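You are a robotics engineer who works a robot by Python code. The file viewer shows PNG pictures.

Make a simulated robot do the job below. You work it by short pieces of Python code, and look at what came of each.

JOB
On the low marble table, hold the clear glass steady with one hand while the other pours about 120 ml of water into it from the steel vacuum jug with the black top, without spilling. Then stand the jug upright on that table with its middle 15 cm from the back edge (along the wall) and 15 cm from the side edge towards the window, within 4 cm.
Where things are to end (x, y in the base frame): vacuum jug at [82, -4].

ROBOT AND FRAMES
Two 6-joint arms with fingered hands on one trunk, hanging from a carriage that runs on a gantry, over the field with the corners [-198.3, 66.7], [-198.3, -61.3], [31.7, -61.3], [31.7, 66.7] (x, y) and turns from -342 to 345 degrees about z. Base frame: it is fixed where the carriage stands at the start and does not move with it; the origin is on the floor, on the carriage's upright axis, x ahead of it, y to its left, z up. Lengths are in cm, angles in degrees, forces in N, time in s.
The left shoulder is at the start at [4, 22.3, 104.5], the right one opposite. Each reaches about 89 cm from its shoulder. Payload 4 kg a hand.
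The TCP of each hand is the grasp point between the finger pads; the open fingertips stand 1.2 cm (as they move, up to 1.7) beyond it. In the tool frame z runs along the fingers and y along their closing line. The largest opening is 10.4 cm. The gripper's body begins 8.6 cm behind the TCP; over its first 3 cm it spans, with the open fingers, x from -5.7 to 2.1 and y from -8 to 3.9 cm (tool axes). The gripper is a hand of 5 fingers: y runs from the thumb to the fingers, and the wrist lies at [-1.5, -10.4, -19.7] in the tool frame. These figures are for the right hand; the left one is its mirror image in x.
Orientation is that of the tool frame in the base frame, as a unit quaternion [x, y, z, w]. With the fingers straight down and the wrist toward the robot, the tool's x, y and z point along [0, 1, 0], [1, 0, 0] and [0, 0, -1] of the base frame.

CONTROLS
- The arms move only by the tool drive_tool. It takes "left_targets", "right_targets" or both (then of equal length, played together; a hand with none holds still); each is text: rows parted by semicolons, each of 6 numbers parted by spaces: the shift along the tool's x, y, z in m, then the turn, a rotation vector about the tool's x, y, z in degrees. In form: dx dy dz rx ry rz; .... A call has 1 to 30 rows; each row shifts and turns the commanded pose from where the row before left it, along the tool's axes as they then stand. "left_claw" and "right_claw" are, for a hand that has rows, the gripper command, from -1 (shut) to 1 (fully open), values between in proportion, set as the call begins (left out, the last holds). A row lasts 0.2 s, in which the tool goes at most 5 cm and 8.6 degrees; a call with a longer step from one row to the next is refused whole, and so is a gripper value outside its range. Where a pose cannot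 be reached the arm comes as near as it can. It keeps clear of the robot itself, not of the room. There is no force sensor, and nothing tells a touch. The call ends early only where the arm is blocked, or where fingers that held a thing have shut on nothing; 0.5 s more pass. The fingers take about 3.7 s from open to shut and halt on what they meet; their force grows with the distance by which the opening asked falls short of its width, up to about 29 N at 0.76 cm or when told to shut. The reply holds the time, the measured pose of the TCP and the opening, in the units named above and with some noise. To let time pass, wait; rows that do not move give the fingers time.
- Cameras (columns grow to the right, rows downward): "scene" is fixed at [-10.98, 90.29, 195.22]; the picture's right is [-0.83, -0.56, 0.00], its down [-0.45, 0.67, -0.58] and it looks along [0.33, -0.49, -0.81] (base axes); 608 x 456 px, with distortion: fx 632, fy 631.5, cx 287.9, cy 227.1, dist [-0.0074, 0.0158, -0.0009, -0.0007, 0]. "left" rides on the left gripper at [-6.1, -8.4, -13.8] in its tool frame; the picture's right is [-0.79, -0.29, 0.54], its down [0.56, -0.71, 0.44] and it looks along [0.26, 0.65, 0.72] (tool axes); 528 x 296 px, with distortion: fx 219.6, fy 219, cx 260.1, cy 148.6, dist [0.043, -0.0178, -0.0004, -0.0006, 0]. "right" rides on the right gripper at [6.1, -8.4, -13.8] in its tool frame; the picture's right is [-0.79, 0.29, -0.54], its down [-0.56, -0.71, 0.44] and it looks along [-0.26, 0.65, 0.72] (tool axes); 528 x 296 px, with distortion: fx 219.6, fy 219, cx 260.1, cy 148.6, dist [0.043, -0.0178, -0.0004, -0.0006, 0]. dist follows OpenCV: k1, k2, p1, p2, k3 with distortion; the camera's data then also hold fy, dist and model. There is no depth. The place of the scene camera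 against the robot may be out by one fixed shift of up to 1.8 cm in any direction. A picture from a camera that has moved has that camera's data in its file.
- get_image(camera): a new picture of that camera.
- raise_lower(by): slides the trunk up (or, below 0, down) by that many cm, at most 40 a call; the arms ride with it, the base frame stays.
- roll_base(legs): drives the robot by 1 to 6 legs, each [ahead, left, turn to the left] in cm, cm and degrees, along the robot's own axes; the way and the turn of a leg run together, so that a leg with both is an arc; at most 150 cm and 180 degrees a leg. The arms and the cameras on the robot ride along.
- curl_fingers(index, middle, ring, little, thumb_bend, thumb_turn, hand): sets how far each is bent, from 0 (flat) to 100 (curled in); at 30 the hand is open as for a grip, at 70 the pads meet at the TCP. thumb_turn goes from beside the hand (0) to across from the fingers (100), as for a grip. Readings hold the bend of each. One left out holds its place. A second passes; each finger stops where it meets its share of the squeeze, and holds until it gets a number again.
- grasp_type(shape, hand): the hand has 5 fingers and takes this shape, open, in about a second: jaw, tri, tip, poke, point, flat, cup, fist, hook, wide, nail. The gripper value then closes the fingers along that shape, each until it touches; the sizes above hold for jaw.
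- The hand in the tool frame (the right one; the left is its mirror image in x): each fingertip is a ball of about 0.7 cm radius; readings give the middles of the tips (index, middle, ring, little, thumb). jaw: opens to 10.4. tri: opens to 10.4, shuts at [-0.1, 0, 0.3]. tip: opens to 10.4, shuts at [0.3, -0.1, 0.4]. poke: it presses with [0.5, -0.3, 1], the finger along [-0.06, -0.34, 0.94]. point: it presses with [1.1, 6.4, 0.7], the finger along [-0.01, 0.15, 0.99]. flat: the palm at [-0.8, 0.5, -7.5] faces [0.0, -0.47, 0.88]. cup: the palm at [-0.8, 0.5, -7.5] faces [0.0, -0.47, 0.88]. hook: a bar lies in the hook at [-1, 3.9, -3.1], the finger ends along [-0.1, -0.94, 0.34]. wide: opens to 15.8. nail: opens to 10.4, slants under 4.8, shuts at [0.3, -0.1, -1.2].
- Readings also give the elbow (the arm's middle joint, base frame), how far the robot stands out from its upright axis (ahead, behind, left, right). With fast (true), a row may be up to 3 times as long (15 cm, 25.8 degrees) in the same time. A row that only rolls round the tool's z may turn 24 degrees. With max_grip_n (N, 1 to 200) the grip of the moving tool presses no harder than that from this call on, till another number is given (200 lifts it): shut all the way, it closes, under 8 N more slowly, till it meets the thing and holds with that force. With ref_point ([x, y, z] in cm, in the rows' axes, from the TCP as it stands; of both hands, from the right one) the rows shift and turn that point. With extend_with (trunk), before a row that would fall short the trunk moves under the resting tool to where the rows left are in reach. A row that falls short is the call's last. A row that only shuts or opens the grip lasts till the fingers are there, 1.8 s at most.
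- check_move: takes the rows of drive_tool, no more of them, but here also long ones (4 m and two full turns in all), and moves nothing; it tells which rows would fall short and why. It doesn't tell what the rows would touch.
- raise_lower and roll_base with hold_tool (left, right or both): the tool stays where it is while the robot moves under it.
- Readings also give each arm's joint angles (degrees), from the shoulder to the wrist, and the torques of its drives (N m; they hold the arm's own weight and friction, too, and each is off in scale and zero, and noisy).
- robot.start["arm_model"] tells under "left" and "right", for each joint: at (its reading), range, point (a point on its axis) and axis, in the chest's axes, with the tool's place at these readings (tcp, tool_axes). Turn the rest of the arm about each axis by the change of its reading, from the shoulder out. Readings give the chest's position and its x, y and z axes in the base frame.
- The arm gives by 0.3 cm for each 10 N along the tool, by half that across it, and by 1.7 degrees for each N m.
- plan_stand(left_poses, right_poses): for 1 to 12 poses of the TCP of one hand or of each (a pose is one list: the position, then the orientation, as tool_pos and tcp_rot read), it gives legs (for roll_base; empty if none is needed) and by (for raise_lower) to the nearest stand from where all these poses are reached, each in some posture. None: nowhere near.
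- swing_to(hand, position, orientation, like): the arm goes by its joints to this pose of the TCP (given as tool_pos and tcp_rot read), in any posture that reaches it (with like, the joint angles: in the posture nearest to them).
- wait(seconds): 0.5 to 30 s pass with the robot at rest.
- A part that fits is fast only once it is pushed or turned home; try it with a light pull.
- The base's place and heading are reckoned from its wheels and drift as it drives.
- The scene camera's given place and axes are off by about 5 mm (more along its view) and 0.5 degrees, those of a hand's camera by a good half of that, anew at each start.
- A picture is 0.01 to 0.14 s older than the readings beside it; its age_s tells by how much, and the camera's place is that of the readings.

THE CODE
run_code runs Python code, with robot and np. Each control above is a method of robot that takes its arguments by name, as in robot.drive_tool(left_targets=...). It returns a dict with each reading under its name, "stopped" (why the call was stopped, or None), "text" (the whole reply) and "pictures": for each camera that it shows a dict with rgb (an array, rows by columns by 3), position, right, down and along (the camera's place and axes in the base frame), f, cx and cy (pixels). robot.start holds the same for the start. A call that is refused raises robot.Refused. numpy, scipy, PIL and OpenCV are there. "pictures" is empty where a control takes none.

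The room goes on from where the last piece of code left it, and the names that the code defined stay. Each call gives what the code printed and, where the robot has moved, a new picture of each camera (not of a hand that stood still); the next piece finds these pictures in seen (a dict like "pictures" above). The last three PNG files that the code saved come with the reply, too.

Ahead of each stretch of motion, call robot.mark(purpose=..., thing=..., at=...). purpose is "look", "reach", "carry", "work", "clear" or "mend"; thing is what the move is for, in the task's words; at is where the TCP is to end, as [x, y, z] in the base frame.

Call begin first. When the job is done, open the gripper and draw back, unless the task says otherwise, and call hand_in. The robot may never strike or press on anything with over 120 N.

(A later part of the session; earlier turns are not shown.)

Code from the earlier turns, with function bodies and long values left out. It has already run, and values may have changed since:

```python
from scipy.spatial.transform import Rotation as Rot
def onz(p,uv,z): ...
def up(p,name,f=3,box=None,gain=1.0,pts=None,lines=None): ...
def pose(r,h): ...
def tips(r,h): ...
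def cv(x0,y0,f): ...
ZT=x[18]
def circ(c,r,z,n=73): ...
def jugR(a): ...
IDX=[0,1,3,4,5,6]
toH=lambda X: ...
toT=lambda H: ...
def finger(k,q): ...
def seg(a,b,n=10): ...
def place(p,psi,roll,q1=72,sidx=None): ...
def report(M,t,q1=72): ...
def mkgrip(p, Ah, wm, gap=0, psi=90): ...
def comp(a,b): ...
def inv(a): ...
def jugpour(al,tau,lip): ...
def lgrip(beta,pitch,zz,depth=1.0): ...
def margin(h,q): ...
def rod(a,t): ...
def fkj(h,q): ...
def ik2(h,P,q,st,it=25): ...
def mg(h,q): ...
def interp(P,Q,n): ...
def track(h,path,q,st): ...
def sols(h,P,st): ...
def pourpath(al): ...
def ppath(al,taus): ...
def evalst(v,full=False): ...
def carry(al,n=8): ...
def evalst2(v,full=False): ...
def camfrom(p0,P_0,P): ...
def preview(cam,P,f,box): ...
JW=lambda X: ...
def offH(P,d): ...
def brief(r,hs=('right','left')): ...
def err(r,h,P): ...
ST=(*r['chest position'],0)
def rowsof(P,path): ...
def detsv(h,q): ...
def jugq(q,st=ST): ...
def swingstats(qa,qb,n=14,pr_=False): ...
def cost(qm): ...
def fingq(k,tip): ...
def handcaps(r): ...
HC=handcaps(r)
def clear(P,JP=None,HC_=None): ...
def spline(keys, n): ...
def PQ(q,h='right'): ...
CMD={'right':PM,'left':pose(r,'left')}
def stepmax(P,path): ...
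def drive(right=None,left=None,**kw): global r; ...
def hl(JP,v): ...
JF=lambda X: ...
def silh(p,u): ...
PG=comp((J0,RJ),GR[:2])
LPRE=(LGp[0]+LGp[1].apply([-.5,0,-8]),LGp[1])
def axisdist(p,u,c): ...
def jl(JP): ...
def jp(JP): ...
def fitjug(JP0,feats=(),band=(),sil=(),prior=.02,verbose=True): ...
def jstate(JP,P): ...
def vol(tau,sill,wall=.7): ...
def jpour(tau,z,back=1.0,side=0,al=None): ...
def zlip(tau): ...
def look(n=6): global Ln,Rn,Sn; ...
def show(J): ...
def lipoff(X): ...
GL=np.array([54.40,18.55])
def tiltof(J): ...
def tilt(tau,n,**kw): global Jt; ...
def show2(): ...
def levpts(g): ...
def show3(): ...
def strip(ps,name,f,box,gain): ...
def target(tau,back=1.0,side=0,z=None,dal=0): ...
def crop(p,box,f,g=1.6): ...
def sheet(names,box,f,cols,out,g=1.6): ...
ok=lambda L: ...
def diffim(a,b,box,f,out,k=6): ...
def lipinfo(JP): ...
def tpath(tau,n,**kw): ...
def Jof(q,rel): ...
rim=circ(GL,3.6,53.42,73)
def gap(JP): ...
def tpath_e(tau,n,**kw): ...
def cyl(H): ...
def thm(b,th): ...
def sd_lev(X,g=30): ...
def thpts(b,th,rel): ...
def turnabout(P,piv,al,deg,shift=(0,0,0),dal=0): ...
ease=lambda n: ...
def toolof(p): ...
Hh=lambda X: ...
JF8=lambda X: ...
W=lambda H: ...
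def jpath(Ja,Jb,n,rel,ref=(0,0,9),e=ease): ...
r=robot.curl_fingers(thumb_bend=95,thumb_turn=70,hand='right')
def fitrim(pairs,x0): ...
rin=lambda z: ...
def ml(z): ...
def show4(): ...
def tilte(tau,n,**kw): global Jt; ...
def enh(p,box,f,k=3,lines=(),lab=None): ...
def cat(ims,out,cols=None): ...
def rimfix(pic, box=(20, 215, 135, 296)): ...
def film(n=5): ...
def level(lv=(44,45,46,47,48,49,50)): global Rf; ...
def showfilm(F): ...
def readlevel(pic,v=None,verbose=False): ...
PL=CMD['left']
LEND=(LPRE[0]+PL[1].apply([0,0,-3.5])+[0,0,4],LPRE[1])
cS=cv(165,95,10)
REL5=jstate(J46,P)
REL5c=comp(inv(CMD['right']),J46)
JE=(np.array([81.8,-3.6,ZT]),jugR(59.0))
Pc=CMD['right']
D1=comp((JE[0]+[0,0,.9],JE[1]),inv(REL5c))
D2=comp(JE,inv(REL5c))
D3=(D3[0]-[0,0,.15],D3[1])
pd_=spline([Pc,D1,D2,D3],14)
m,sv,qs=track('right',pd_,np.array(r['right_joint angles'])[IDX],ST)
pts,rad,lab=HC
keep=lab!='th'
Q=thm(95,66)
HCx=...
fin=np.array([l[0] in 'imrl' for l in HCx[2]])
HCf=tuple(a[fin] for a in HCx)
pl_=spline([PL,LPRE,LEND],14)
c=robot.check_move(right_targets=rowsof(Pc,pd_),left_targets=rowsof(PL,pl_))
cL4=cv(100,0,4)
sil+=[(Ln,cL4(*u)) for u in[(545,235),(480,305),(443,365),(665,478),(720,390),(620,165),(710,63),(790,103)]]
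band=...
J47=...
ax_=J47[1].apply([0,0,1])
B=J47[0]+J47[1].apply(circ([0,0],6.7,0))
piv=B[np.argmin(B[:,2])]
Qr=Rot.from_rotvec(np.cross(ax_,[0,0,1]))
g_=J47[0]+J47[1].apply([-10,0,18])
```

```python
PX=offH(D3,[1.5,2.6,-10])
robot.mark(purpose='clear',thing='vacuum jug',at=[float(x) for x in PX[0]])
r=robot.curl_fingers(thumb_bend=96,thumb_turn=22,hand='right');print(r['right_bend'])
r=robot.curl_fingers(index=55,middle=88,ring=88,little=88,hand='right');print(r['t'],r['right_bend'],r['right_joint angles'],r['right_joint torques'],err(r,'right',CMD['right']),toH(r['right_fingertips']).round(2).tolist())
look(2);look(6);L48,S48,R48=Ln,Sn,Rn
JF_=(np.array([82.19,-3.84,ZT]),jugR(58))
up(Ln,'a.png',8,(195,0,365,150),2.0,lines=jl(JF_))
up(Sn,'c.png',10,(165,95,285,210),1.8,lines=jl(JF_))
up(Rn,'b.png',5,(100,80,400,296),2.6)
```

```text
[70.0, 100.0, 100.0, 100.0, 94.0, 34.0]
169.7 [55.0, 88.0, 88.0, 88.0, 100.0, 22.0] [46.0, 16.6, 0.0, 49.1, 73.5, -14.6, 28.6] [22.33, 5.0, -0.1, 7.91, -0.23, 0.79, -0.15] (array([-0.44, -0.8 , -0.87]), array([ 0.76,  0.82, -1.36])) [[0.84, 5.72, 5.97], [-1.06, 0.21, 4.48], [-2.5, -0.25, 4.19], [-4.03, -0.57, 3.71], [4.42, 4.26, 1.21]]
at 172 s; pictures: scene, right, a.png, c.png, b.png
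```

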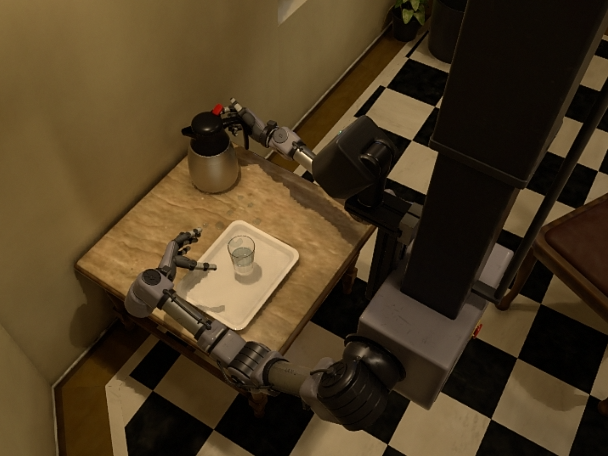

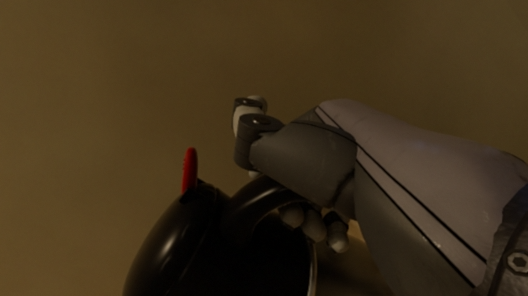

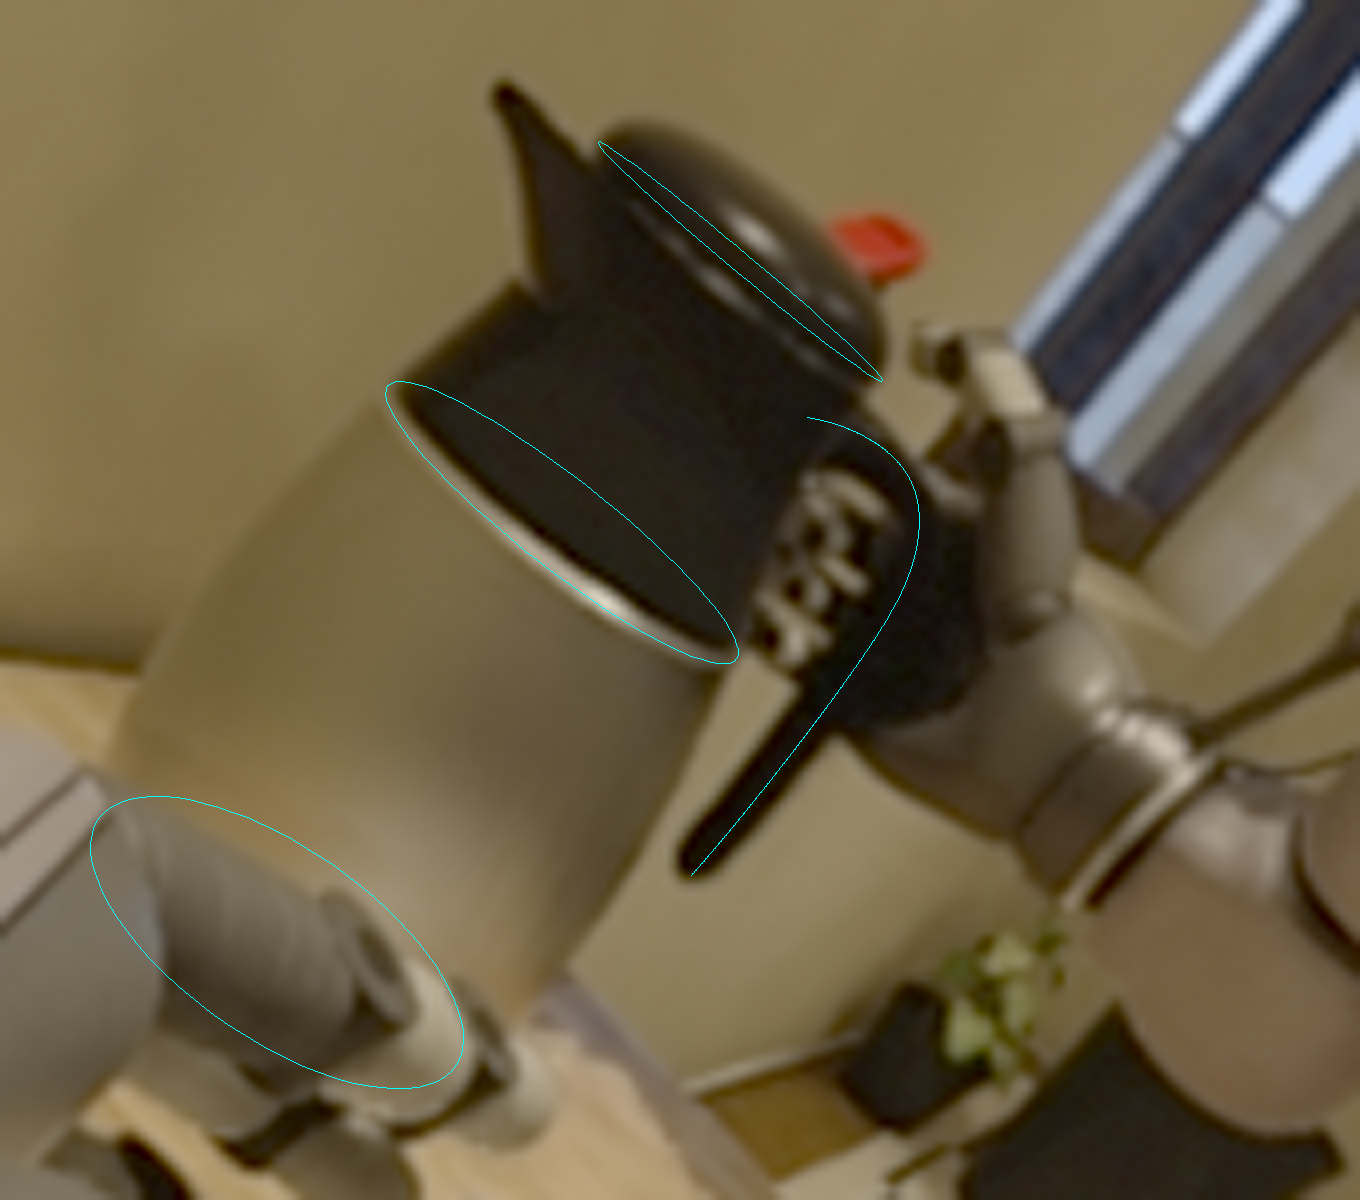

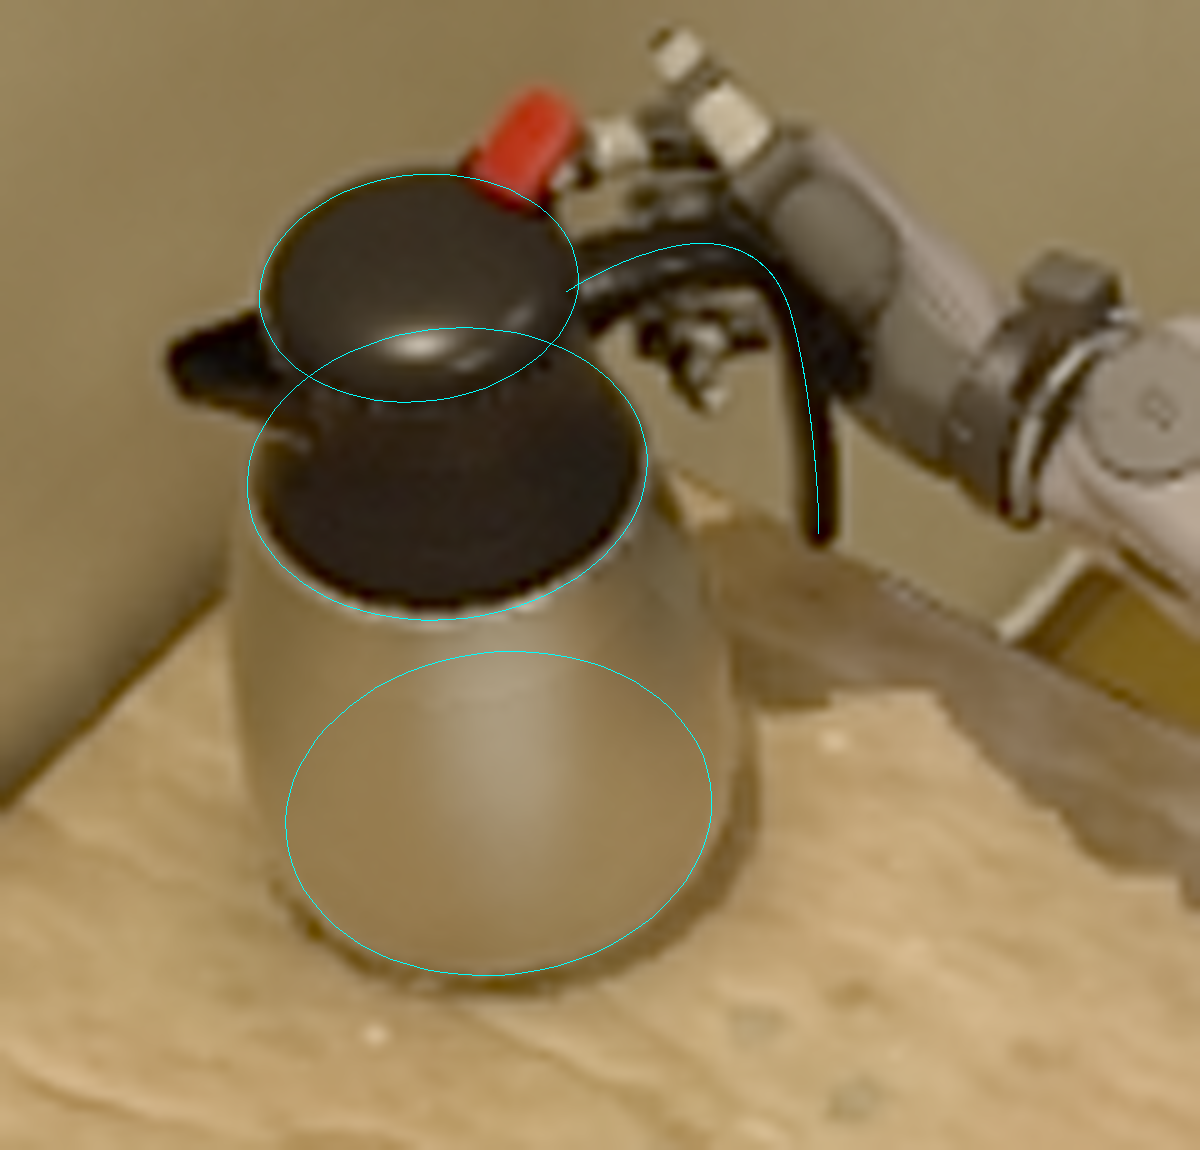

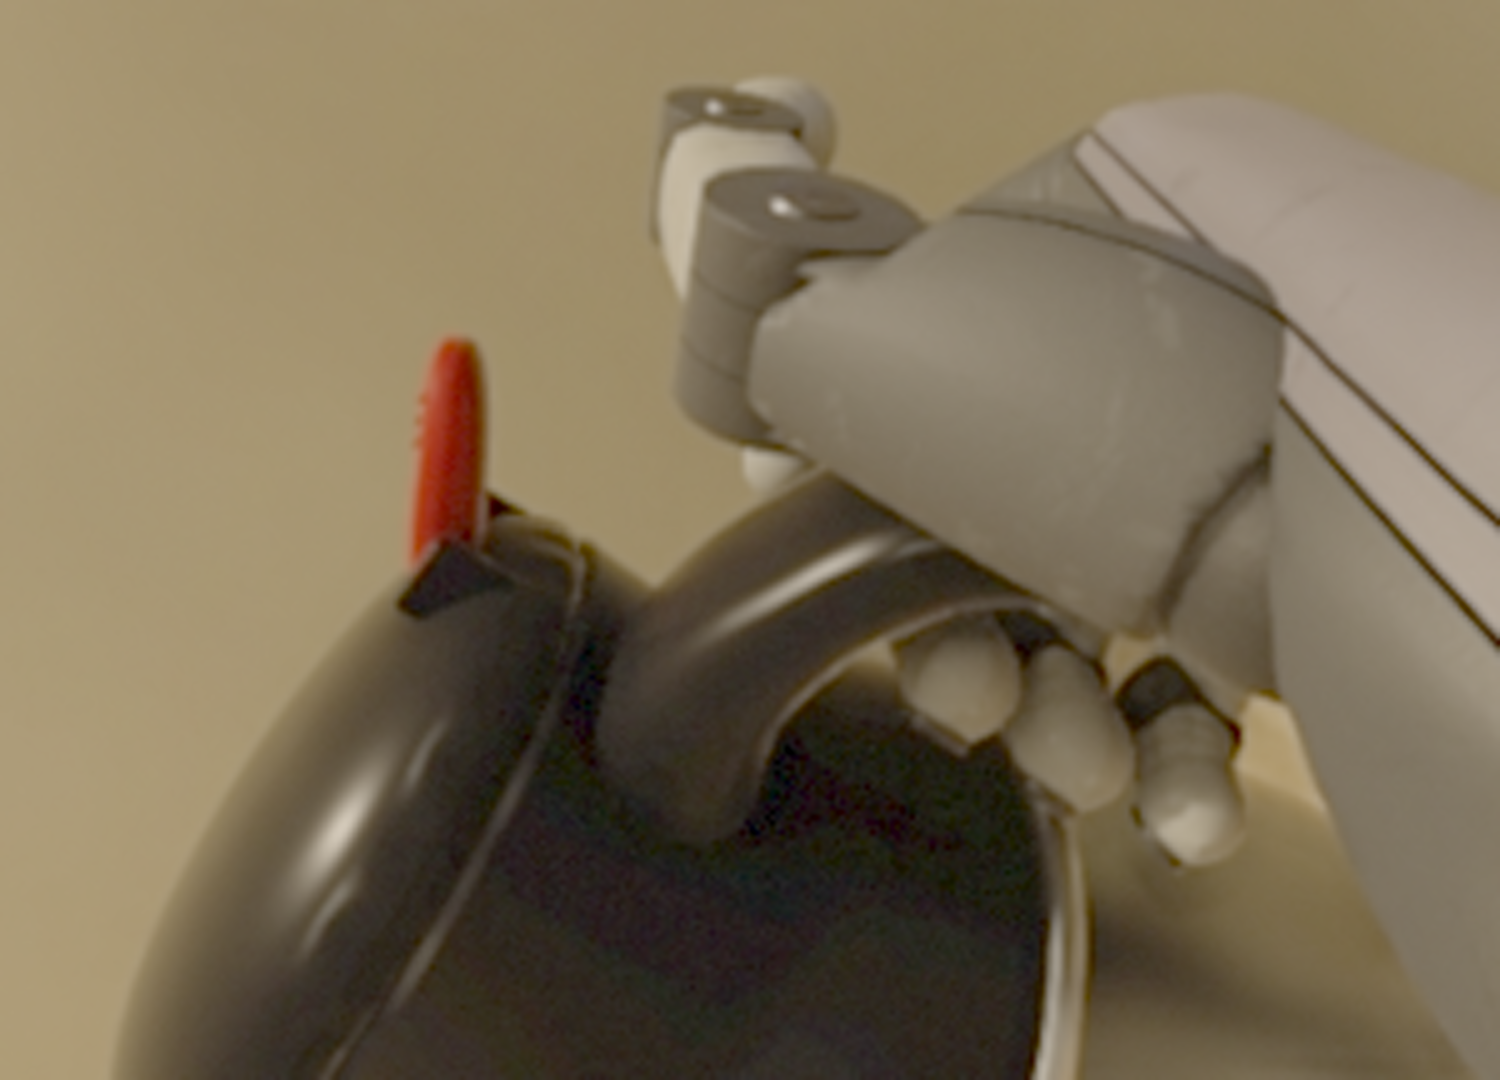

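```python
Pm=pose(r,'right');CMD['right']=Pm
pts,rad,lab=handcaps(r);keep=lab!='th';Q=thm(96,64)
HCx=(np.r_[pts[keep],toT(np.r_[seg(Q[0],Q[1],8),seg(Q[1],Q[2],10),seg(Q[2],Q[3],8)])],np.r_[rad[keep],np.linspace(1.5,1.2,8),np.full(18,1.05)],np.r_[lab[keep],['th']*26])
keys=[Pm]+[offH(Pm,d) for d in([0,1.8,-.4],[0,3.0,-1.6],[0,3.2,-4.5],[1.5,1.5,-8])]
E=offH(Pm,[6,-7,-10]);E=(E[0],jugR(8)*E[1]);keys.append(E);print(E[0])
px=spline(keys,16);m,sv,qs=track('right',px,np.array(r['right_joint angles'])[IDX],ST);print(m,sv,stepmax(Pm,px));print(np.array(qs).round(0))
for P_ in [Pm]+px: print(clear(P_,JF_,HCx))
print(robot.check_move(right_targets=rowsof(Pm,px))['text'])
```

```text
[ 71.81 -15.59  68.51]
-99 0 (np.float64(1.88), np.float64(1.39))
[[ 48.  17.  45.  80. -15.  22.]
 [ 52.  18.  38.  93. -17.   8.]
 [ 60.  20.  23. 111. -21. -13.]]
[(-0.03, 'palm'), (1.08, 'r1'), (2.89, 'th')]
[(-0.02, 'palm'), (1.15, 'r1'), (3.01, 'th')]
[(0.21, 'palm'), (1.49, 'r1'), (3.39, 'th')]
[(0.71, 'th'), (2.28, 'r1'), (4.14, 'th')]
[(1.41, 'l2'), (3.47, 'r2'), (5.28, 'th')]
[(1.44, 'l2'), (4.94, 'r1'), (6.76, 'th')]
[(1.85, 'l2'), (6.35, 'r1'), (8.23, 'th')]
[(2.73, 'r2'), (7.98, 'r1'), (8.74, 'i2')]
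[(3.54, 'r2'), (9.19, 'r1'), (8.89, 'i2')]
[(3.92, 'r1'), (9.82, 'r1'), (8.69, 'i2')]
[(4.35, 'r1'), (9.89, 'i2'), (8.54, 'i2')]
[(5.03, 'r1'), (10.02, 'i2'), (8.44, 'i2')]
[(5.73, 'r1'), (10.19, 'i2'), (8.44, 'i2')]
[(6.25, 'i2'), (10.37, 'i2'), (8.54, 'i2')]
[(6.57, 'i2'), (10.55, 'i2'), (8.7, 'i2')]
[(6.91, 'i2'), (10.7, 'i2'), (8.87, 'i2')]
[(7.15, 'i2'), (10.82, 'i2'), (9.01, 'i2')]
right hand would fall short: row 3, 4 (row 3: the arm is stretched; short by 0.4 cm and 0.0 degrees; another posture of the arm reaches the last pose; with extend_with the robot looks for a place from which the rows are in reach)
right fingertips at the last pose, as now bent (base frame): [[74.0, -17.1, 69.2], [68.3, -17.1, 67.5], [67.8, -17.2, 66.0], [67.3, -17.6, 64.5], [71.5, -21.2, 72.9]]
at 174 s; pictures: scene
```

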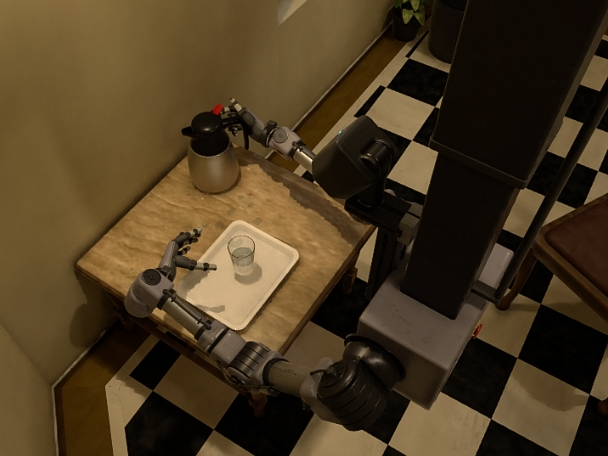

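```python
def offHR(P,d,yaw=0,pit=0):
    P_=offH(P,d);c_=P_[0]+P_[1].apply(toT([-2.5,0,4]));Q_=jugR(yaw)*Rot.from_rotvec(JF_[1].apply([0,1,0])*np.radians(pit))
    return c_+Q_.apply(P_[0]-c_),Q_*P_[1]
q0=np.array(r['right_joint angles'])[IDX];OPT={}
for a_,yaw,pit in[(2.6,0,0),(2.6,-5,0),(2.6,-8,0),(2.6,-6,6),(2.8,-8,6),(2.8,-10,0),(2.6,-6,-5)]:
    keys=[Pm,offHR(Pm,[0,a_*.6,-.3],yaw*.55,pit*.55),offHR(Pm,[0,a_,-1.4],yaw,pit),offHR(Pm,[.2,a_,-4.5],yaw*1.2,pit),offHR(Pm,[1.5,1,-7.8],yaw,pit),offHR(Pm,[6,-7,-10],6,pit)]
    px=spline(keys,16);m,sv,qs=track('right',px,q0,ST);OPT[(a_,yaw,pit)]=px
    print(a_,yaw,pit,round(sv,2),'min elbow',np.array(qs)[:,2].min().round(0),'q5',np.array(qs)[:9,3].round(0),'q6',np.array(qs)[:9,4].round(0),'gap',[clear(P_,JF_,HCx)[0][0] for P_ in px[:8]])
```

```text
2.6 0 0 0 min elbow 19.0 q5 [ 80.  92. 112. 118.] q6 [-15. -16. -21. -23.] gap [-0.04, 0.2, 0.76, 1.06, 0.92, 1.36, 2.35, 3.26]
2.6 -5 0 0.55 min elbow 33.0 q5 [75. 80. 87. 99. 99. 90. 79. 68. 60.] q6 [-14. -13. -12. -13. -13. -12. -13. -14. -15.] gap [-0.04, 0.06, 0.36, 0.97, 0.85, 1.11, 2.16, 3.22]
2.6 -8 0 0.64 min elbow 38.0 q5 [73. 74. 76. 79. 81. 72. 63. 54. 49.] q6 [-13. -12. -10.  -7.  -7.  -7.  -8. -10. -12.] gap [-0.06, 0.01, 0.22, 0.51, 0.93, 0.94, 1.93, 3.14]
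2.6 -6 6 1.18 min elbow 38.0 q5 [71. 69. 66. 61. 62. 59. 55. 50. 46.] q6 [-14. -13. -12. -10. -10. -10. -12. -14. -17.] gap [-0.02, 0.11, 0.19, 0.46, 0.88, 0.94, 1.83, 3.05]
2.8 -8 6 1.05 min elbow 36.0 q5 [71. 68. 64. 56. 55. 50. 45. 41. 39.] q6 [-14. -12. -10.  -8.  -7.  -7.  -9. -12. -15.] gap [-0.03, 0.07, 0.11, 0.24, 1.0, 1.05, 1.79, 2.96]
2.8 -10 0 0.54 min elbow 37.0 q5 [72. 72. 72. 72. 74. 63. 51. 44. 40.] q6 [-13. -11.  -9.  -6.  -4.  -3.  -4.  -7. -10.] gap [-0.07, -0.03, 0.13, 0.25, 1.05, 1.06, 1.77, 3.03]
2.6 -6 -5 0 min elbow 22.0 q5 [ 77.  85.  99. 131. 132.] q6 [-14. -13. -12. -18. -18.] gap [-0.09, -0.07, 0.09, 0.53, 1.03, 0.93, 1.79, 3.07]
at 174 s; pictures: none, as the robot has not moved
```

```python
a_,yaw,pit=2.7,-6,6
k1=[Pm,offHR(Pm,[0,a_*.6,-.5],yaw*.55,pit*.55),offHR(Pm,[0,a_,-1.5],yaw,pit),offHR(Pm,[.2,a_,-4.6],yaw*1.2,pit),offHR(Pm,[1,1.8,-7.5],yaw,pit)]
px1=spline(k1,11);px2=spline([k1[-1],offHR(Pm,[3.5,-2,-11],0,pit),offHR(Pm,[8,-10,-13],6,pit)],10)
m,sv,qs=track('right',px1+px2,q0,ST);print(m,sv,np.array(qs)[::3].round(0),px2[-1][0],[clear(P_,JF_,HCx)[0][0] for P_ in px1+px2])
c=robot.check_move(right_targets=rowsof(Pm,px1+px2));print(c['text']);assert c['text'].startswith('every row')
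robot.mark(purpose='clear',thing='vacuum jug',at=[float(x) for x in px2[-1][0]])
drive(right=px1);print(r['right_joint angles'],err(r,'right',CMD['right']))
if not r['stopped']:
    drive(right=px2,right_claw=1);print(r['text'])
look(2);look(8);L49,S49,R49=Ln,Sn,Rn
up(Sn,'a.png',5,(70,80,390,340),1.4)
up(Sn,'c.png',9,(165,95,285,210),1.8,lines=jl(JF_))
up(Ln,'b.png',4,(100,0,480,296),1.8,lines=jl(JF_))
```

```text
35.054230588614814 1.1471587189002594 [[ 47.  16.  48.  72. -14.  29.]
 [ 52.  15.  40.  65. -11.  30.]
 [ 52.  17.  39.  61. -10.  35.]
 [ 48.  20.  46.  57. -13.  42.]
 [ 43.  23.  55.  57. -18.  45.]
 [ 34.  30.  71.  58. -24.  54.]
 [ 24.  36.  86.  57. -27.  65.]] [ 67.84 -16.56  70.21] [0.02, 0.18, 0.3, 0.4, 0.77, 0.89, 1.01, 1.58, 2.13, 2.67, 3.07, 3.56, 4.43, 5.32, 6.33, 7.18, 7.83, 8.69, 9.52, 10.17, 10.62]
every row is in reach
right fingertips at the last pose, as now bent (base frame): [[70.1, -18.0, 71.0], [64.3, -18.0, 69.5], [63.7, -18.3, 68.1], [63.1, -18.8, 66.7], [67.6, -21.8, 75.1]]
[46.2, 20.3, 0.0, 48.7, 53.9, -14.4, 45.1] (array([-0.09,  0.1 , -0.07]), array([-0.08,  0.39, -0.06]))
t: 181.1
left_tool_pos: [59.58, 27.06, 58.05]
left_tcp_rot: [0.711, 0.395, -0.508, 0.283]
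left_gripper_width: 9.61
left_shape: jaw
left_bend: [31.0, 30.0, 30.0, 31.0, 35.0, 98.0]
left_fingertips: [[-1.06, 5.76, 0.31], [0.98, 5.89, 0.33], [3.13, 5.91, -0.01], [5.41, 5.41, -1.69], [-0.02, -5.93, 0.06]]
left_joint angles: [40.3, -3.8, 0.0, 66.3, 70.3, -86.6, 6.5]
left_joint torques: [17.8, -1.18, -1.31, 7.26, 0.78, 0.32, -0.08]
left_elbow: [28.49, 48.13, 62.71]
right_tool_pos: [67.84, -16.44, 70.08]
right_tcp_rot: [0.687, 0.292, 0.618, -0.247]
right_gripper_width: 3.99
right_shape: hook
right_bend: [59.0, 53.0, 58.0, 67.0, 77.0, 14.0]
right_fingertips: [[0.92, 3.33, -1.62], [-0.94, 3.73, -0.94], [-2.94, 3.11, -1.58], [-4.81, 2.09, -3.01], [4.89, 4.85, -4.09]]
right_joint angles: [20.2, 38.6, 0.0, 91.9, 53.6, -27.0, 71.4]
right_joint torques: [15.69, 12.33, -0.42, 6.29, -0.67, 1.28, -0.15]
right_elbow: [16.33, -15.86, 62.86]
right joints allow a turn about the tool's z of: [120.0, -10.0]
trunk travel left (down, up): [-4.3, 75.7]
robot x, y, heading: [0.07, 28.28, -0.1]
stands out: [71.5, 9.4, 28.2, 55.6]
chest position: [0.05, 28.11, 87.03]
chest axes: [[1.0, -0.0014, 0.0001], [0.0014, 1.0, 0.0], [-0.0001, 0.0, 1.0]]
at 183 s; pictures: scene, right, a.png, c.png, b.png
```

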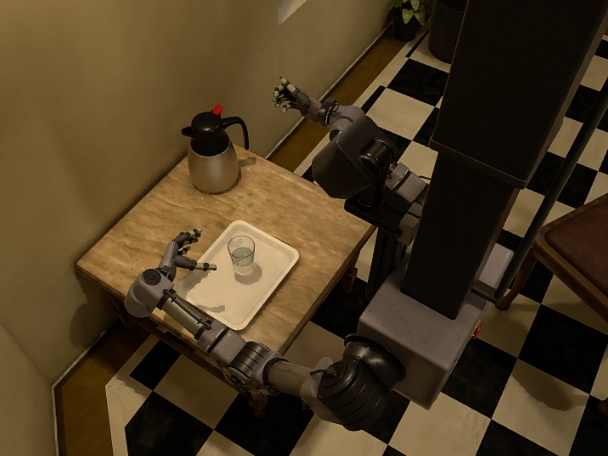

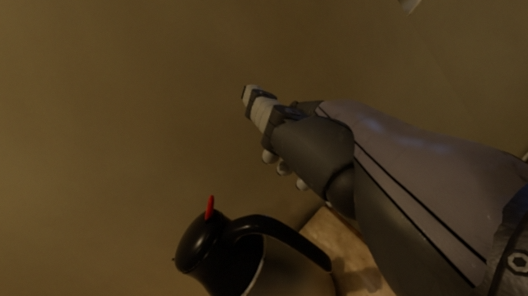

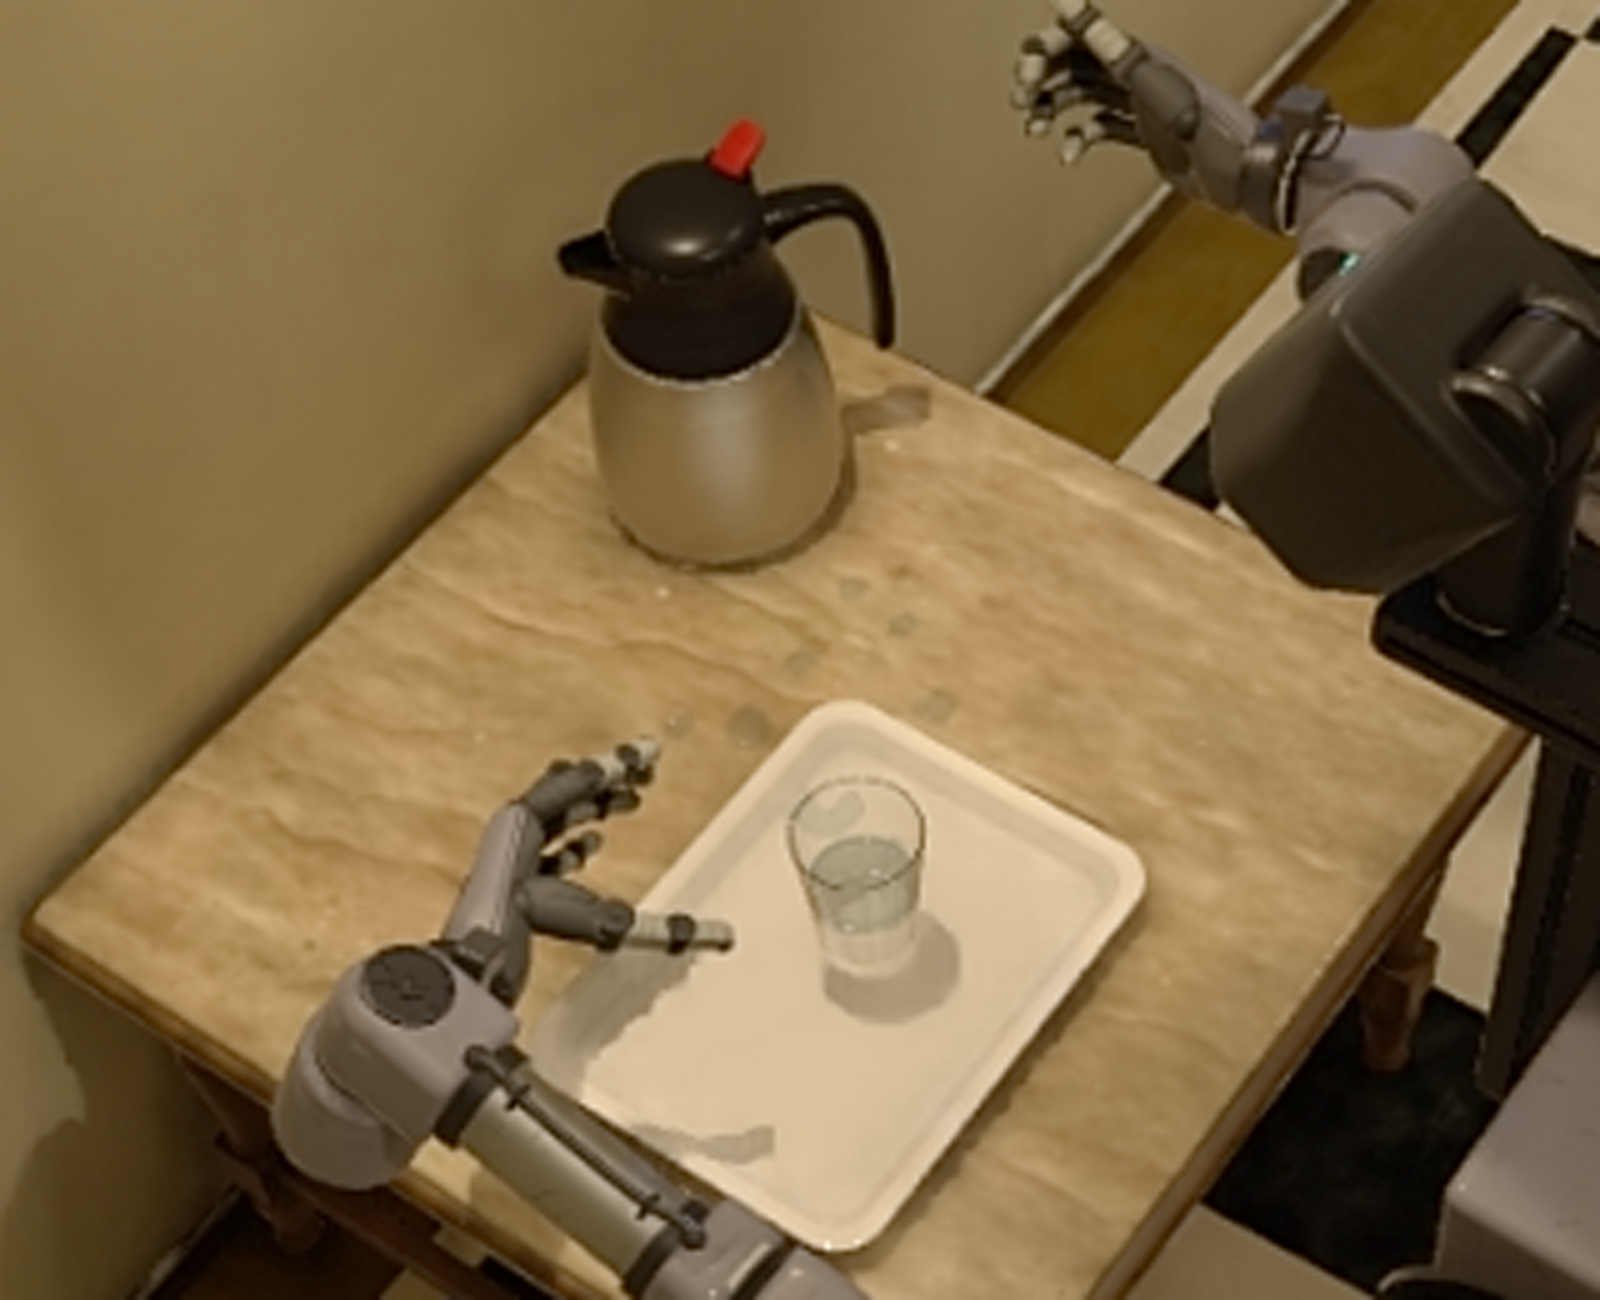

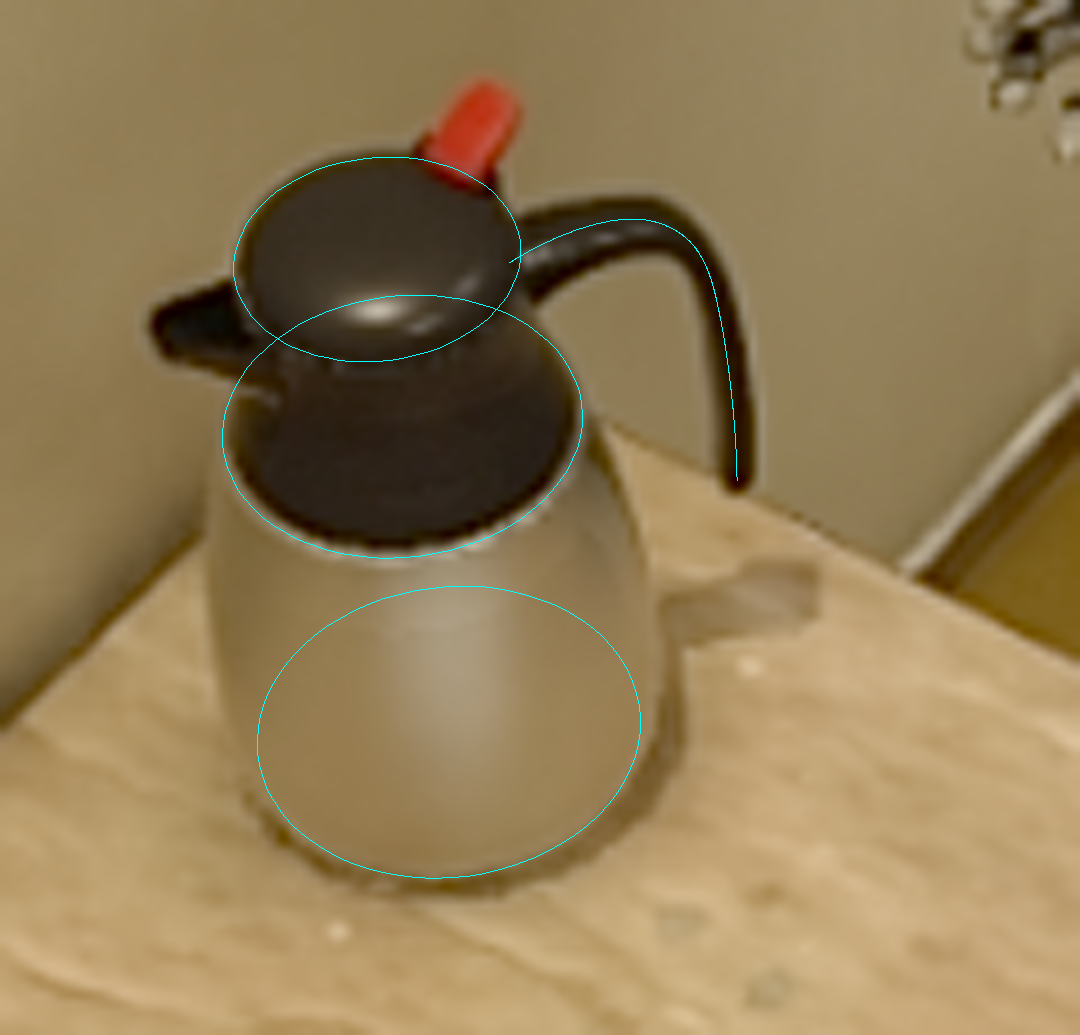

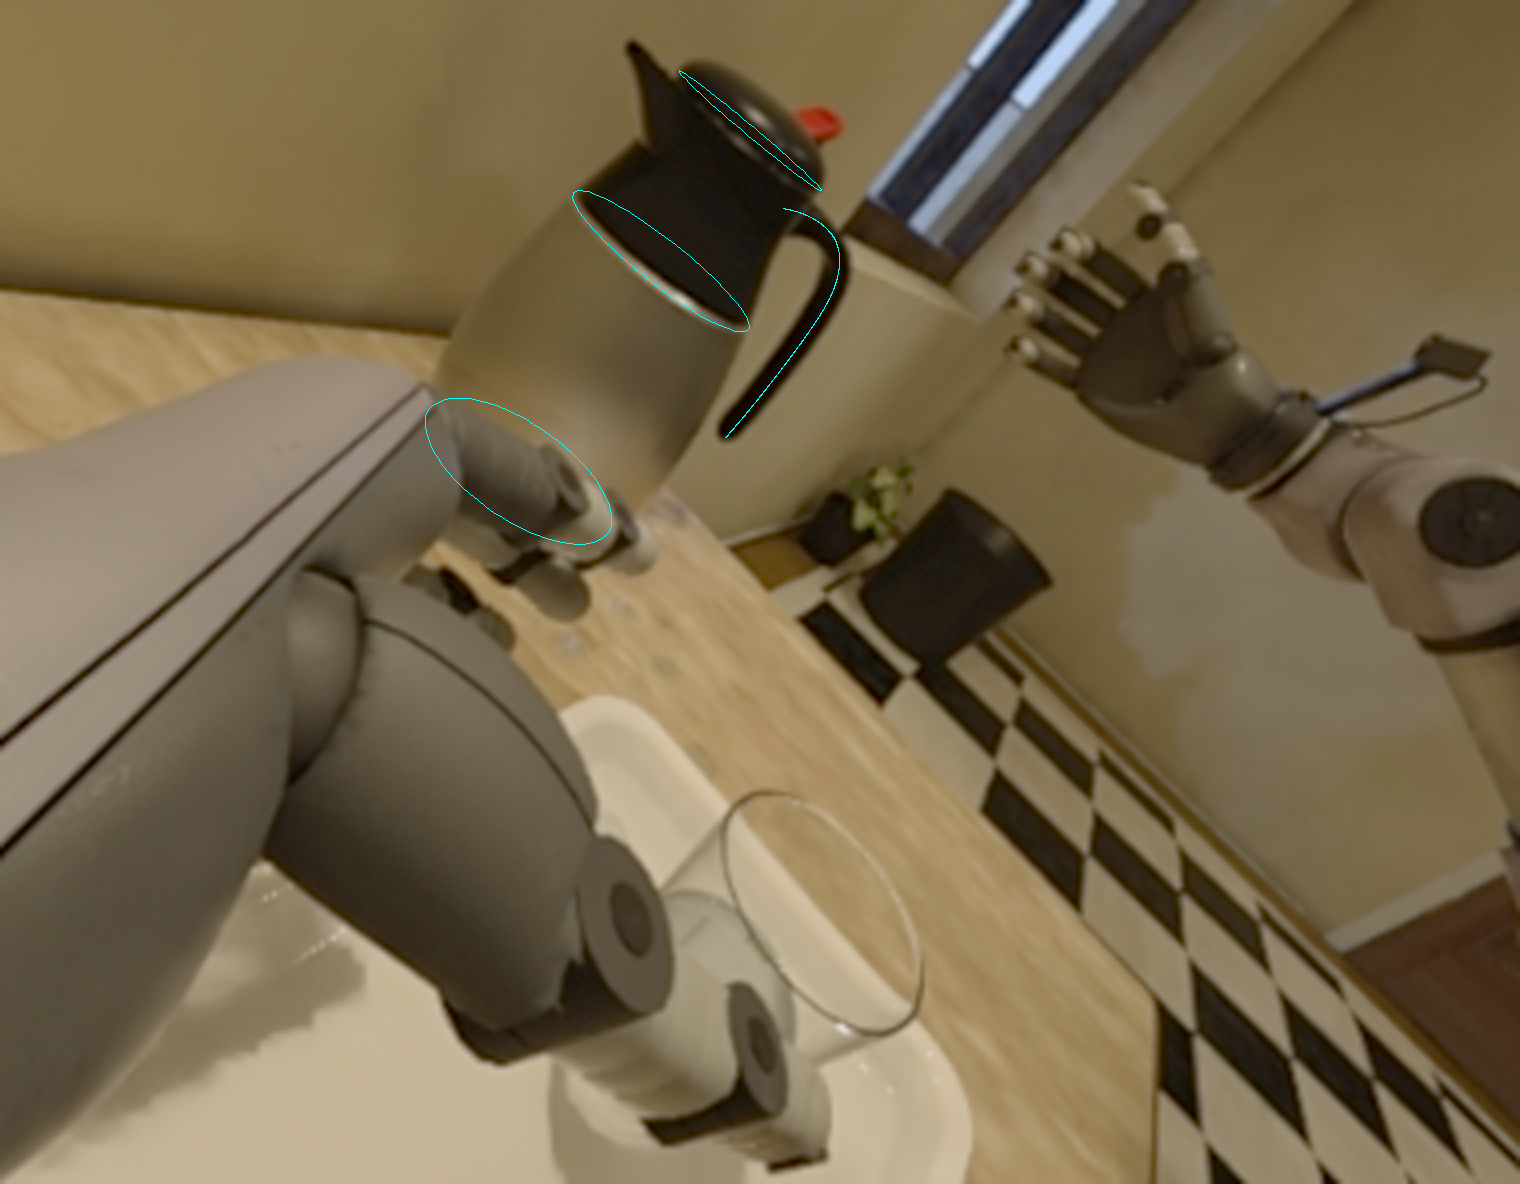

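```python
sheet(['S','Sn'],(175,180,310,335),6,2,'a.png',1.0)
c5=cv(70,80,5)
back=np.array([onz(Sn,c5(*u),ZT) for u in[(580,382),(400,563),(200,745),(40,905)]]);side=np.array([onz(Sn,c5(*u),ZT) for u in[(830,322),(980,397),(1110,463),(1210,514)]])
print('back edge x',back[:,0].round(1),'side edge y',side[:,1].round(1),'jug',JF_[0])
print('left tips to rim',[round(float(np.linalg.norm(rim-t,axis=1).min()),1) for t in tips(r,'left')])
up(Sn,'b.png',18,(218,228,268,282),1.0,lines=[circ(GL,3.55,53.42),circ(GL,rin(48.8),48.8)])
```

```text
back edge x [95.1 94.8 95.5 95.3] side edge y [-18.4 -18.5 -18.5 -18.4] jug [82.19 -3.84 42.79]
left tips to rim [9.2, 8.7, 9.0, 10.7, 9.2]
at 183 s; pictures: a.png, b.png
```

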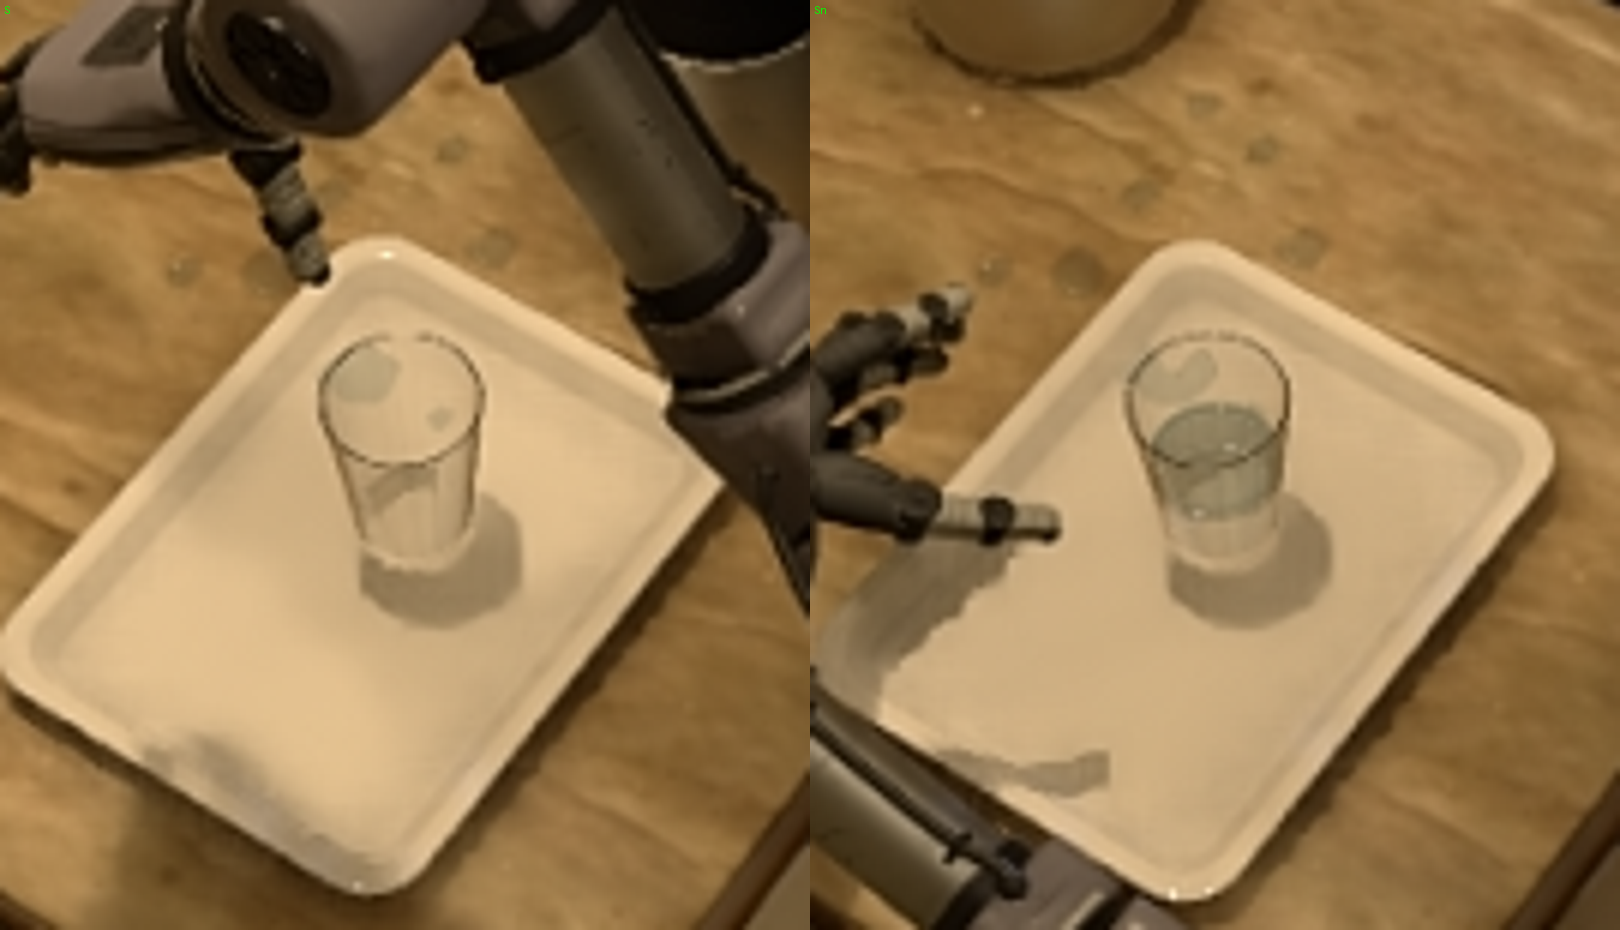

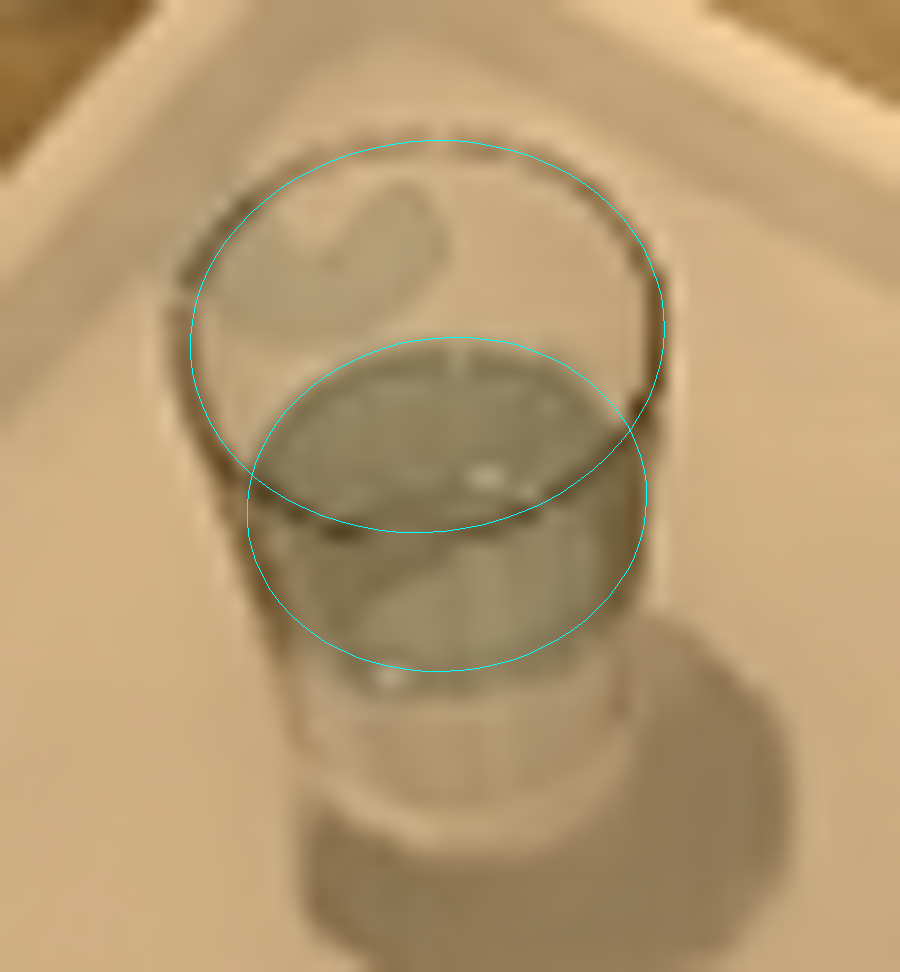

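Request:
hand_in()

```text
Handed in.
```

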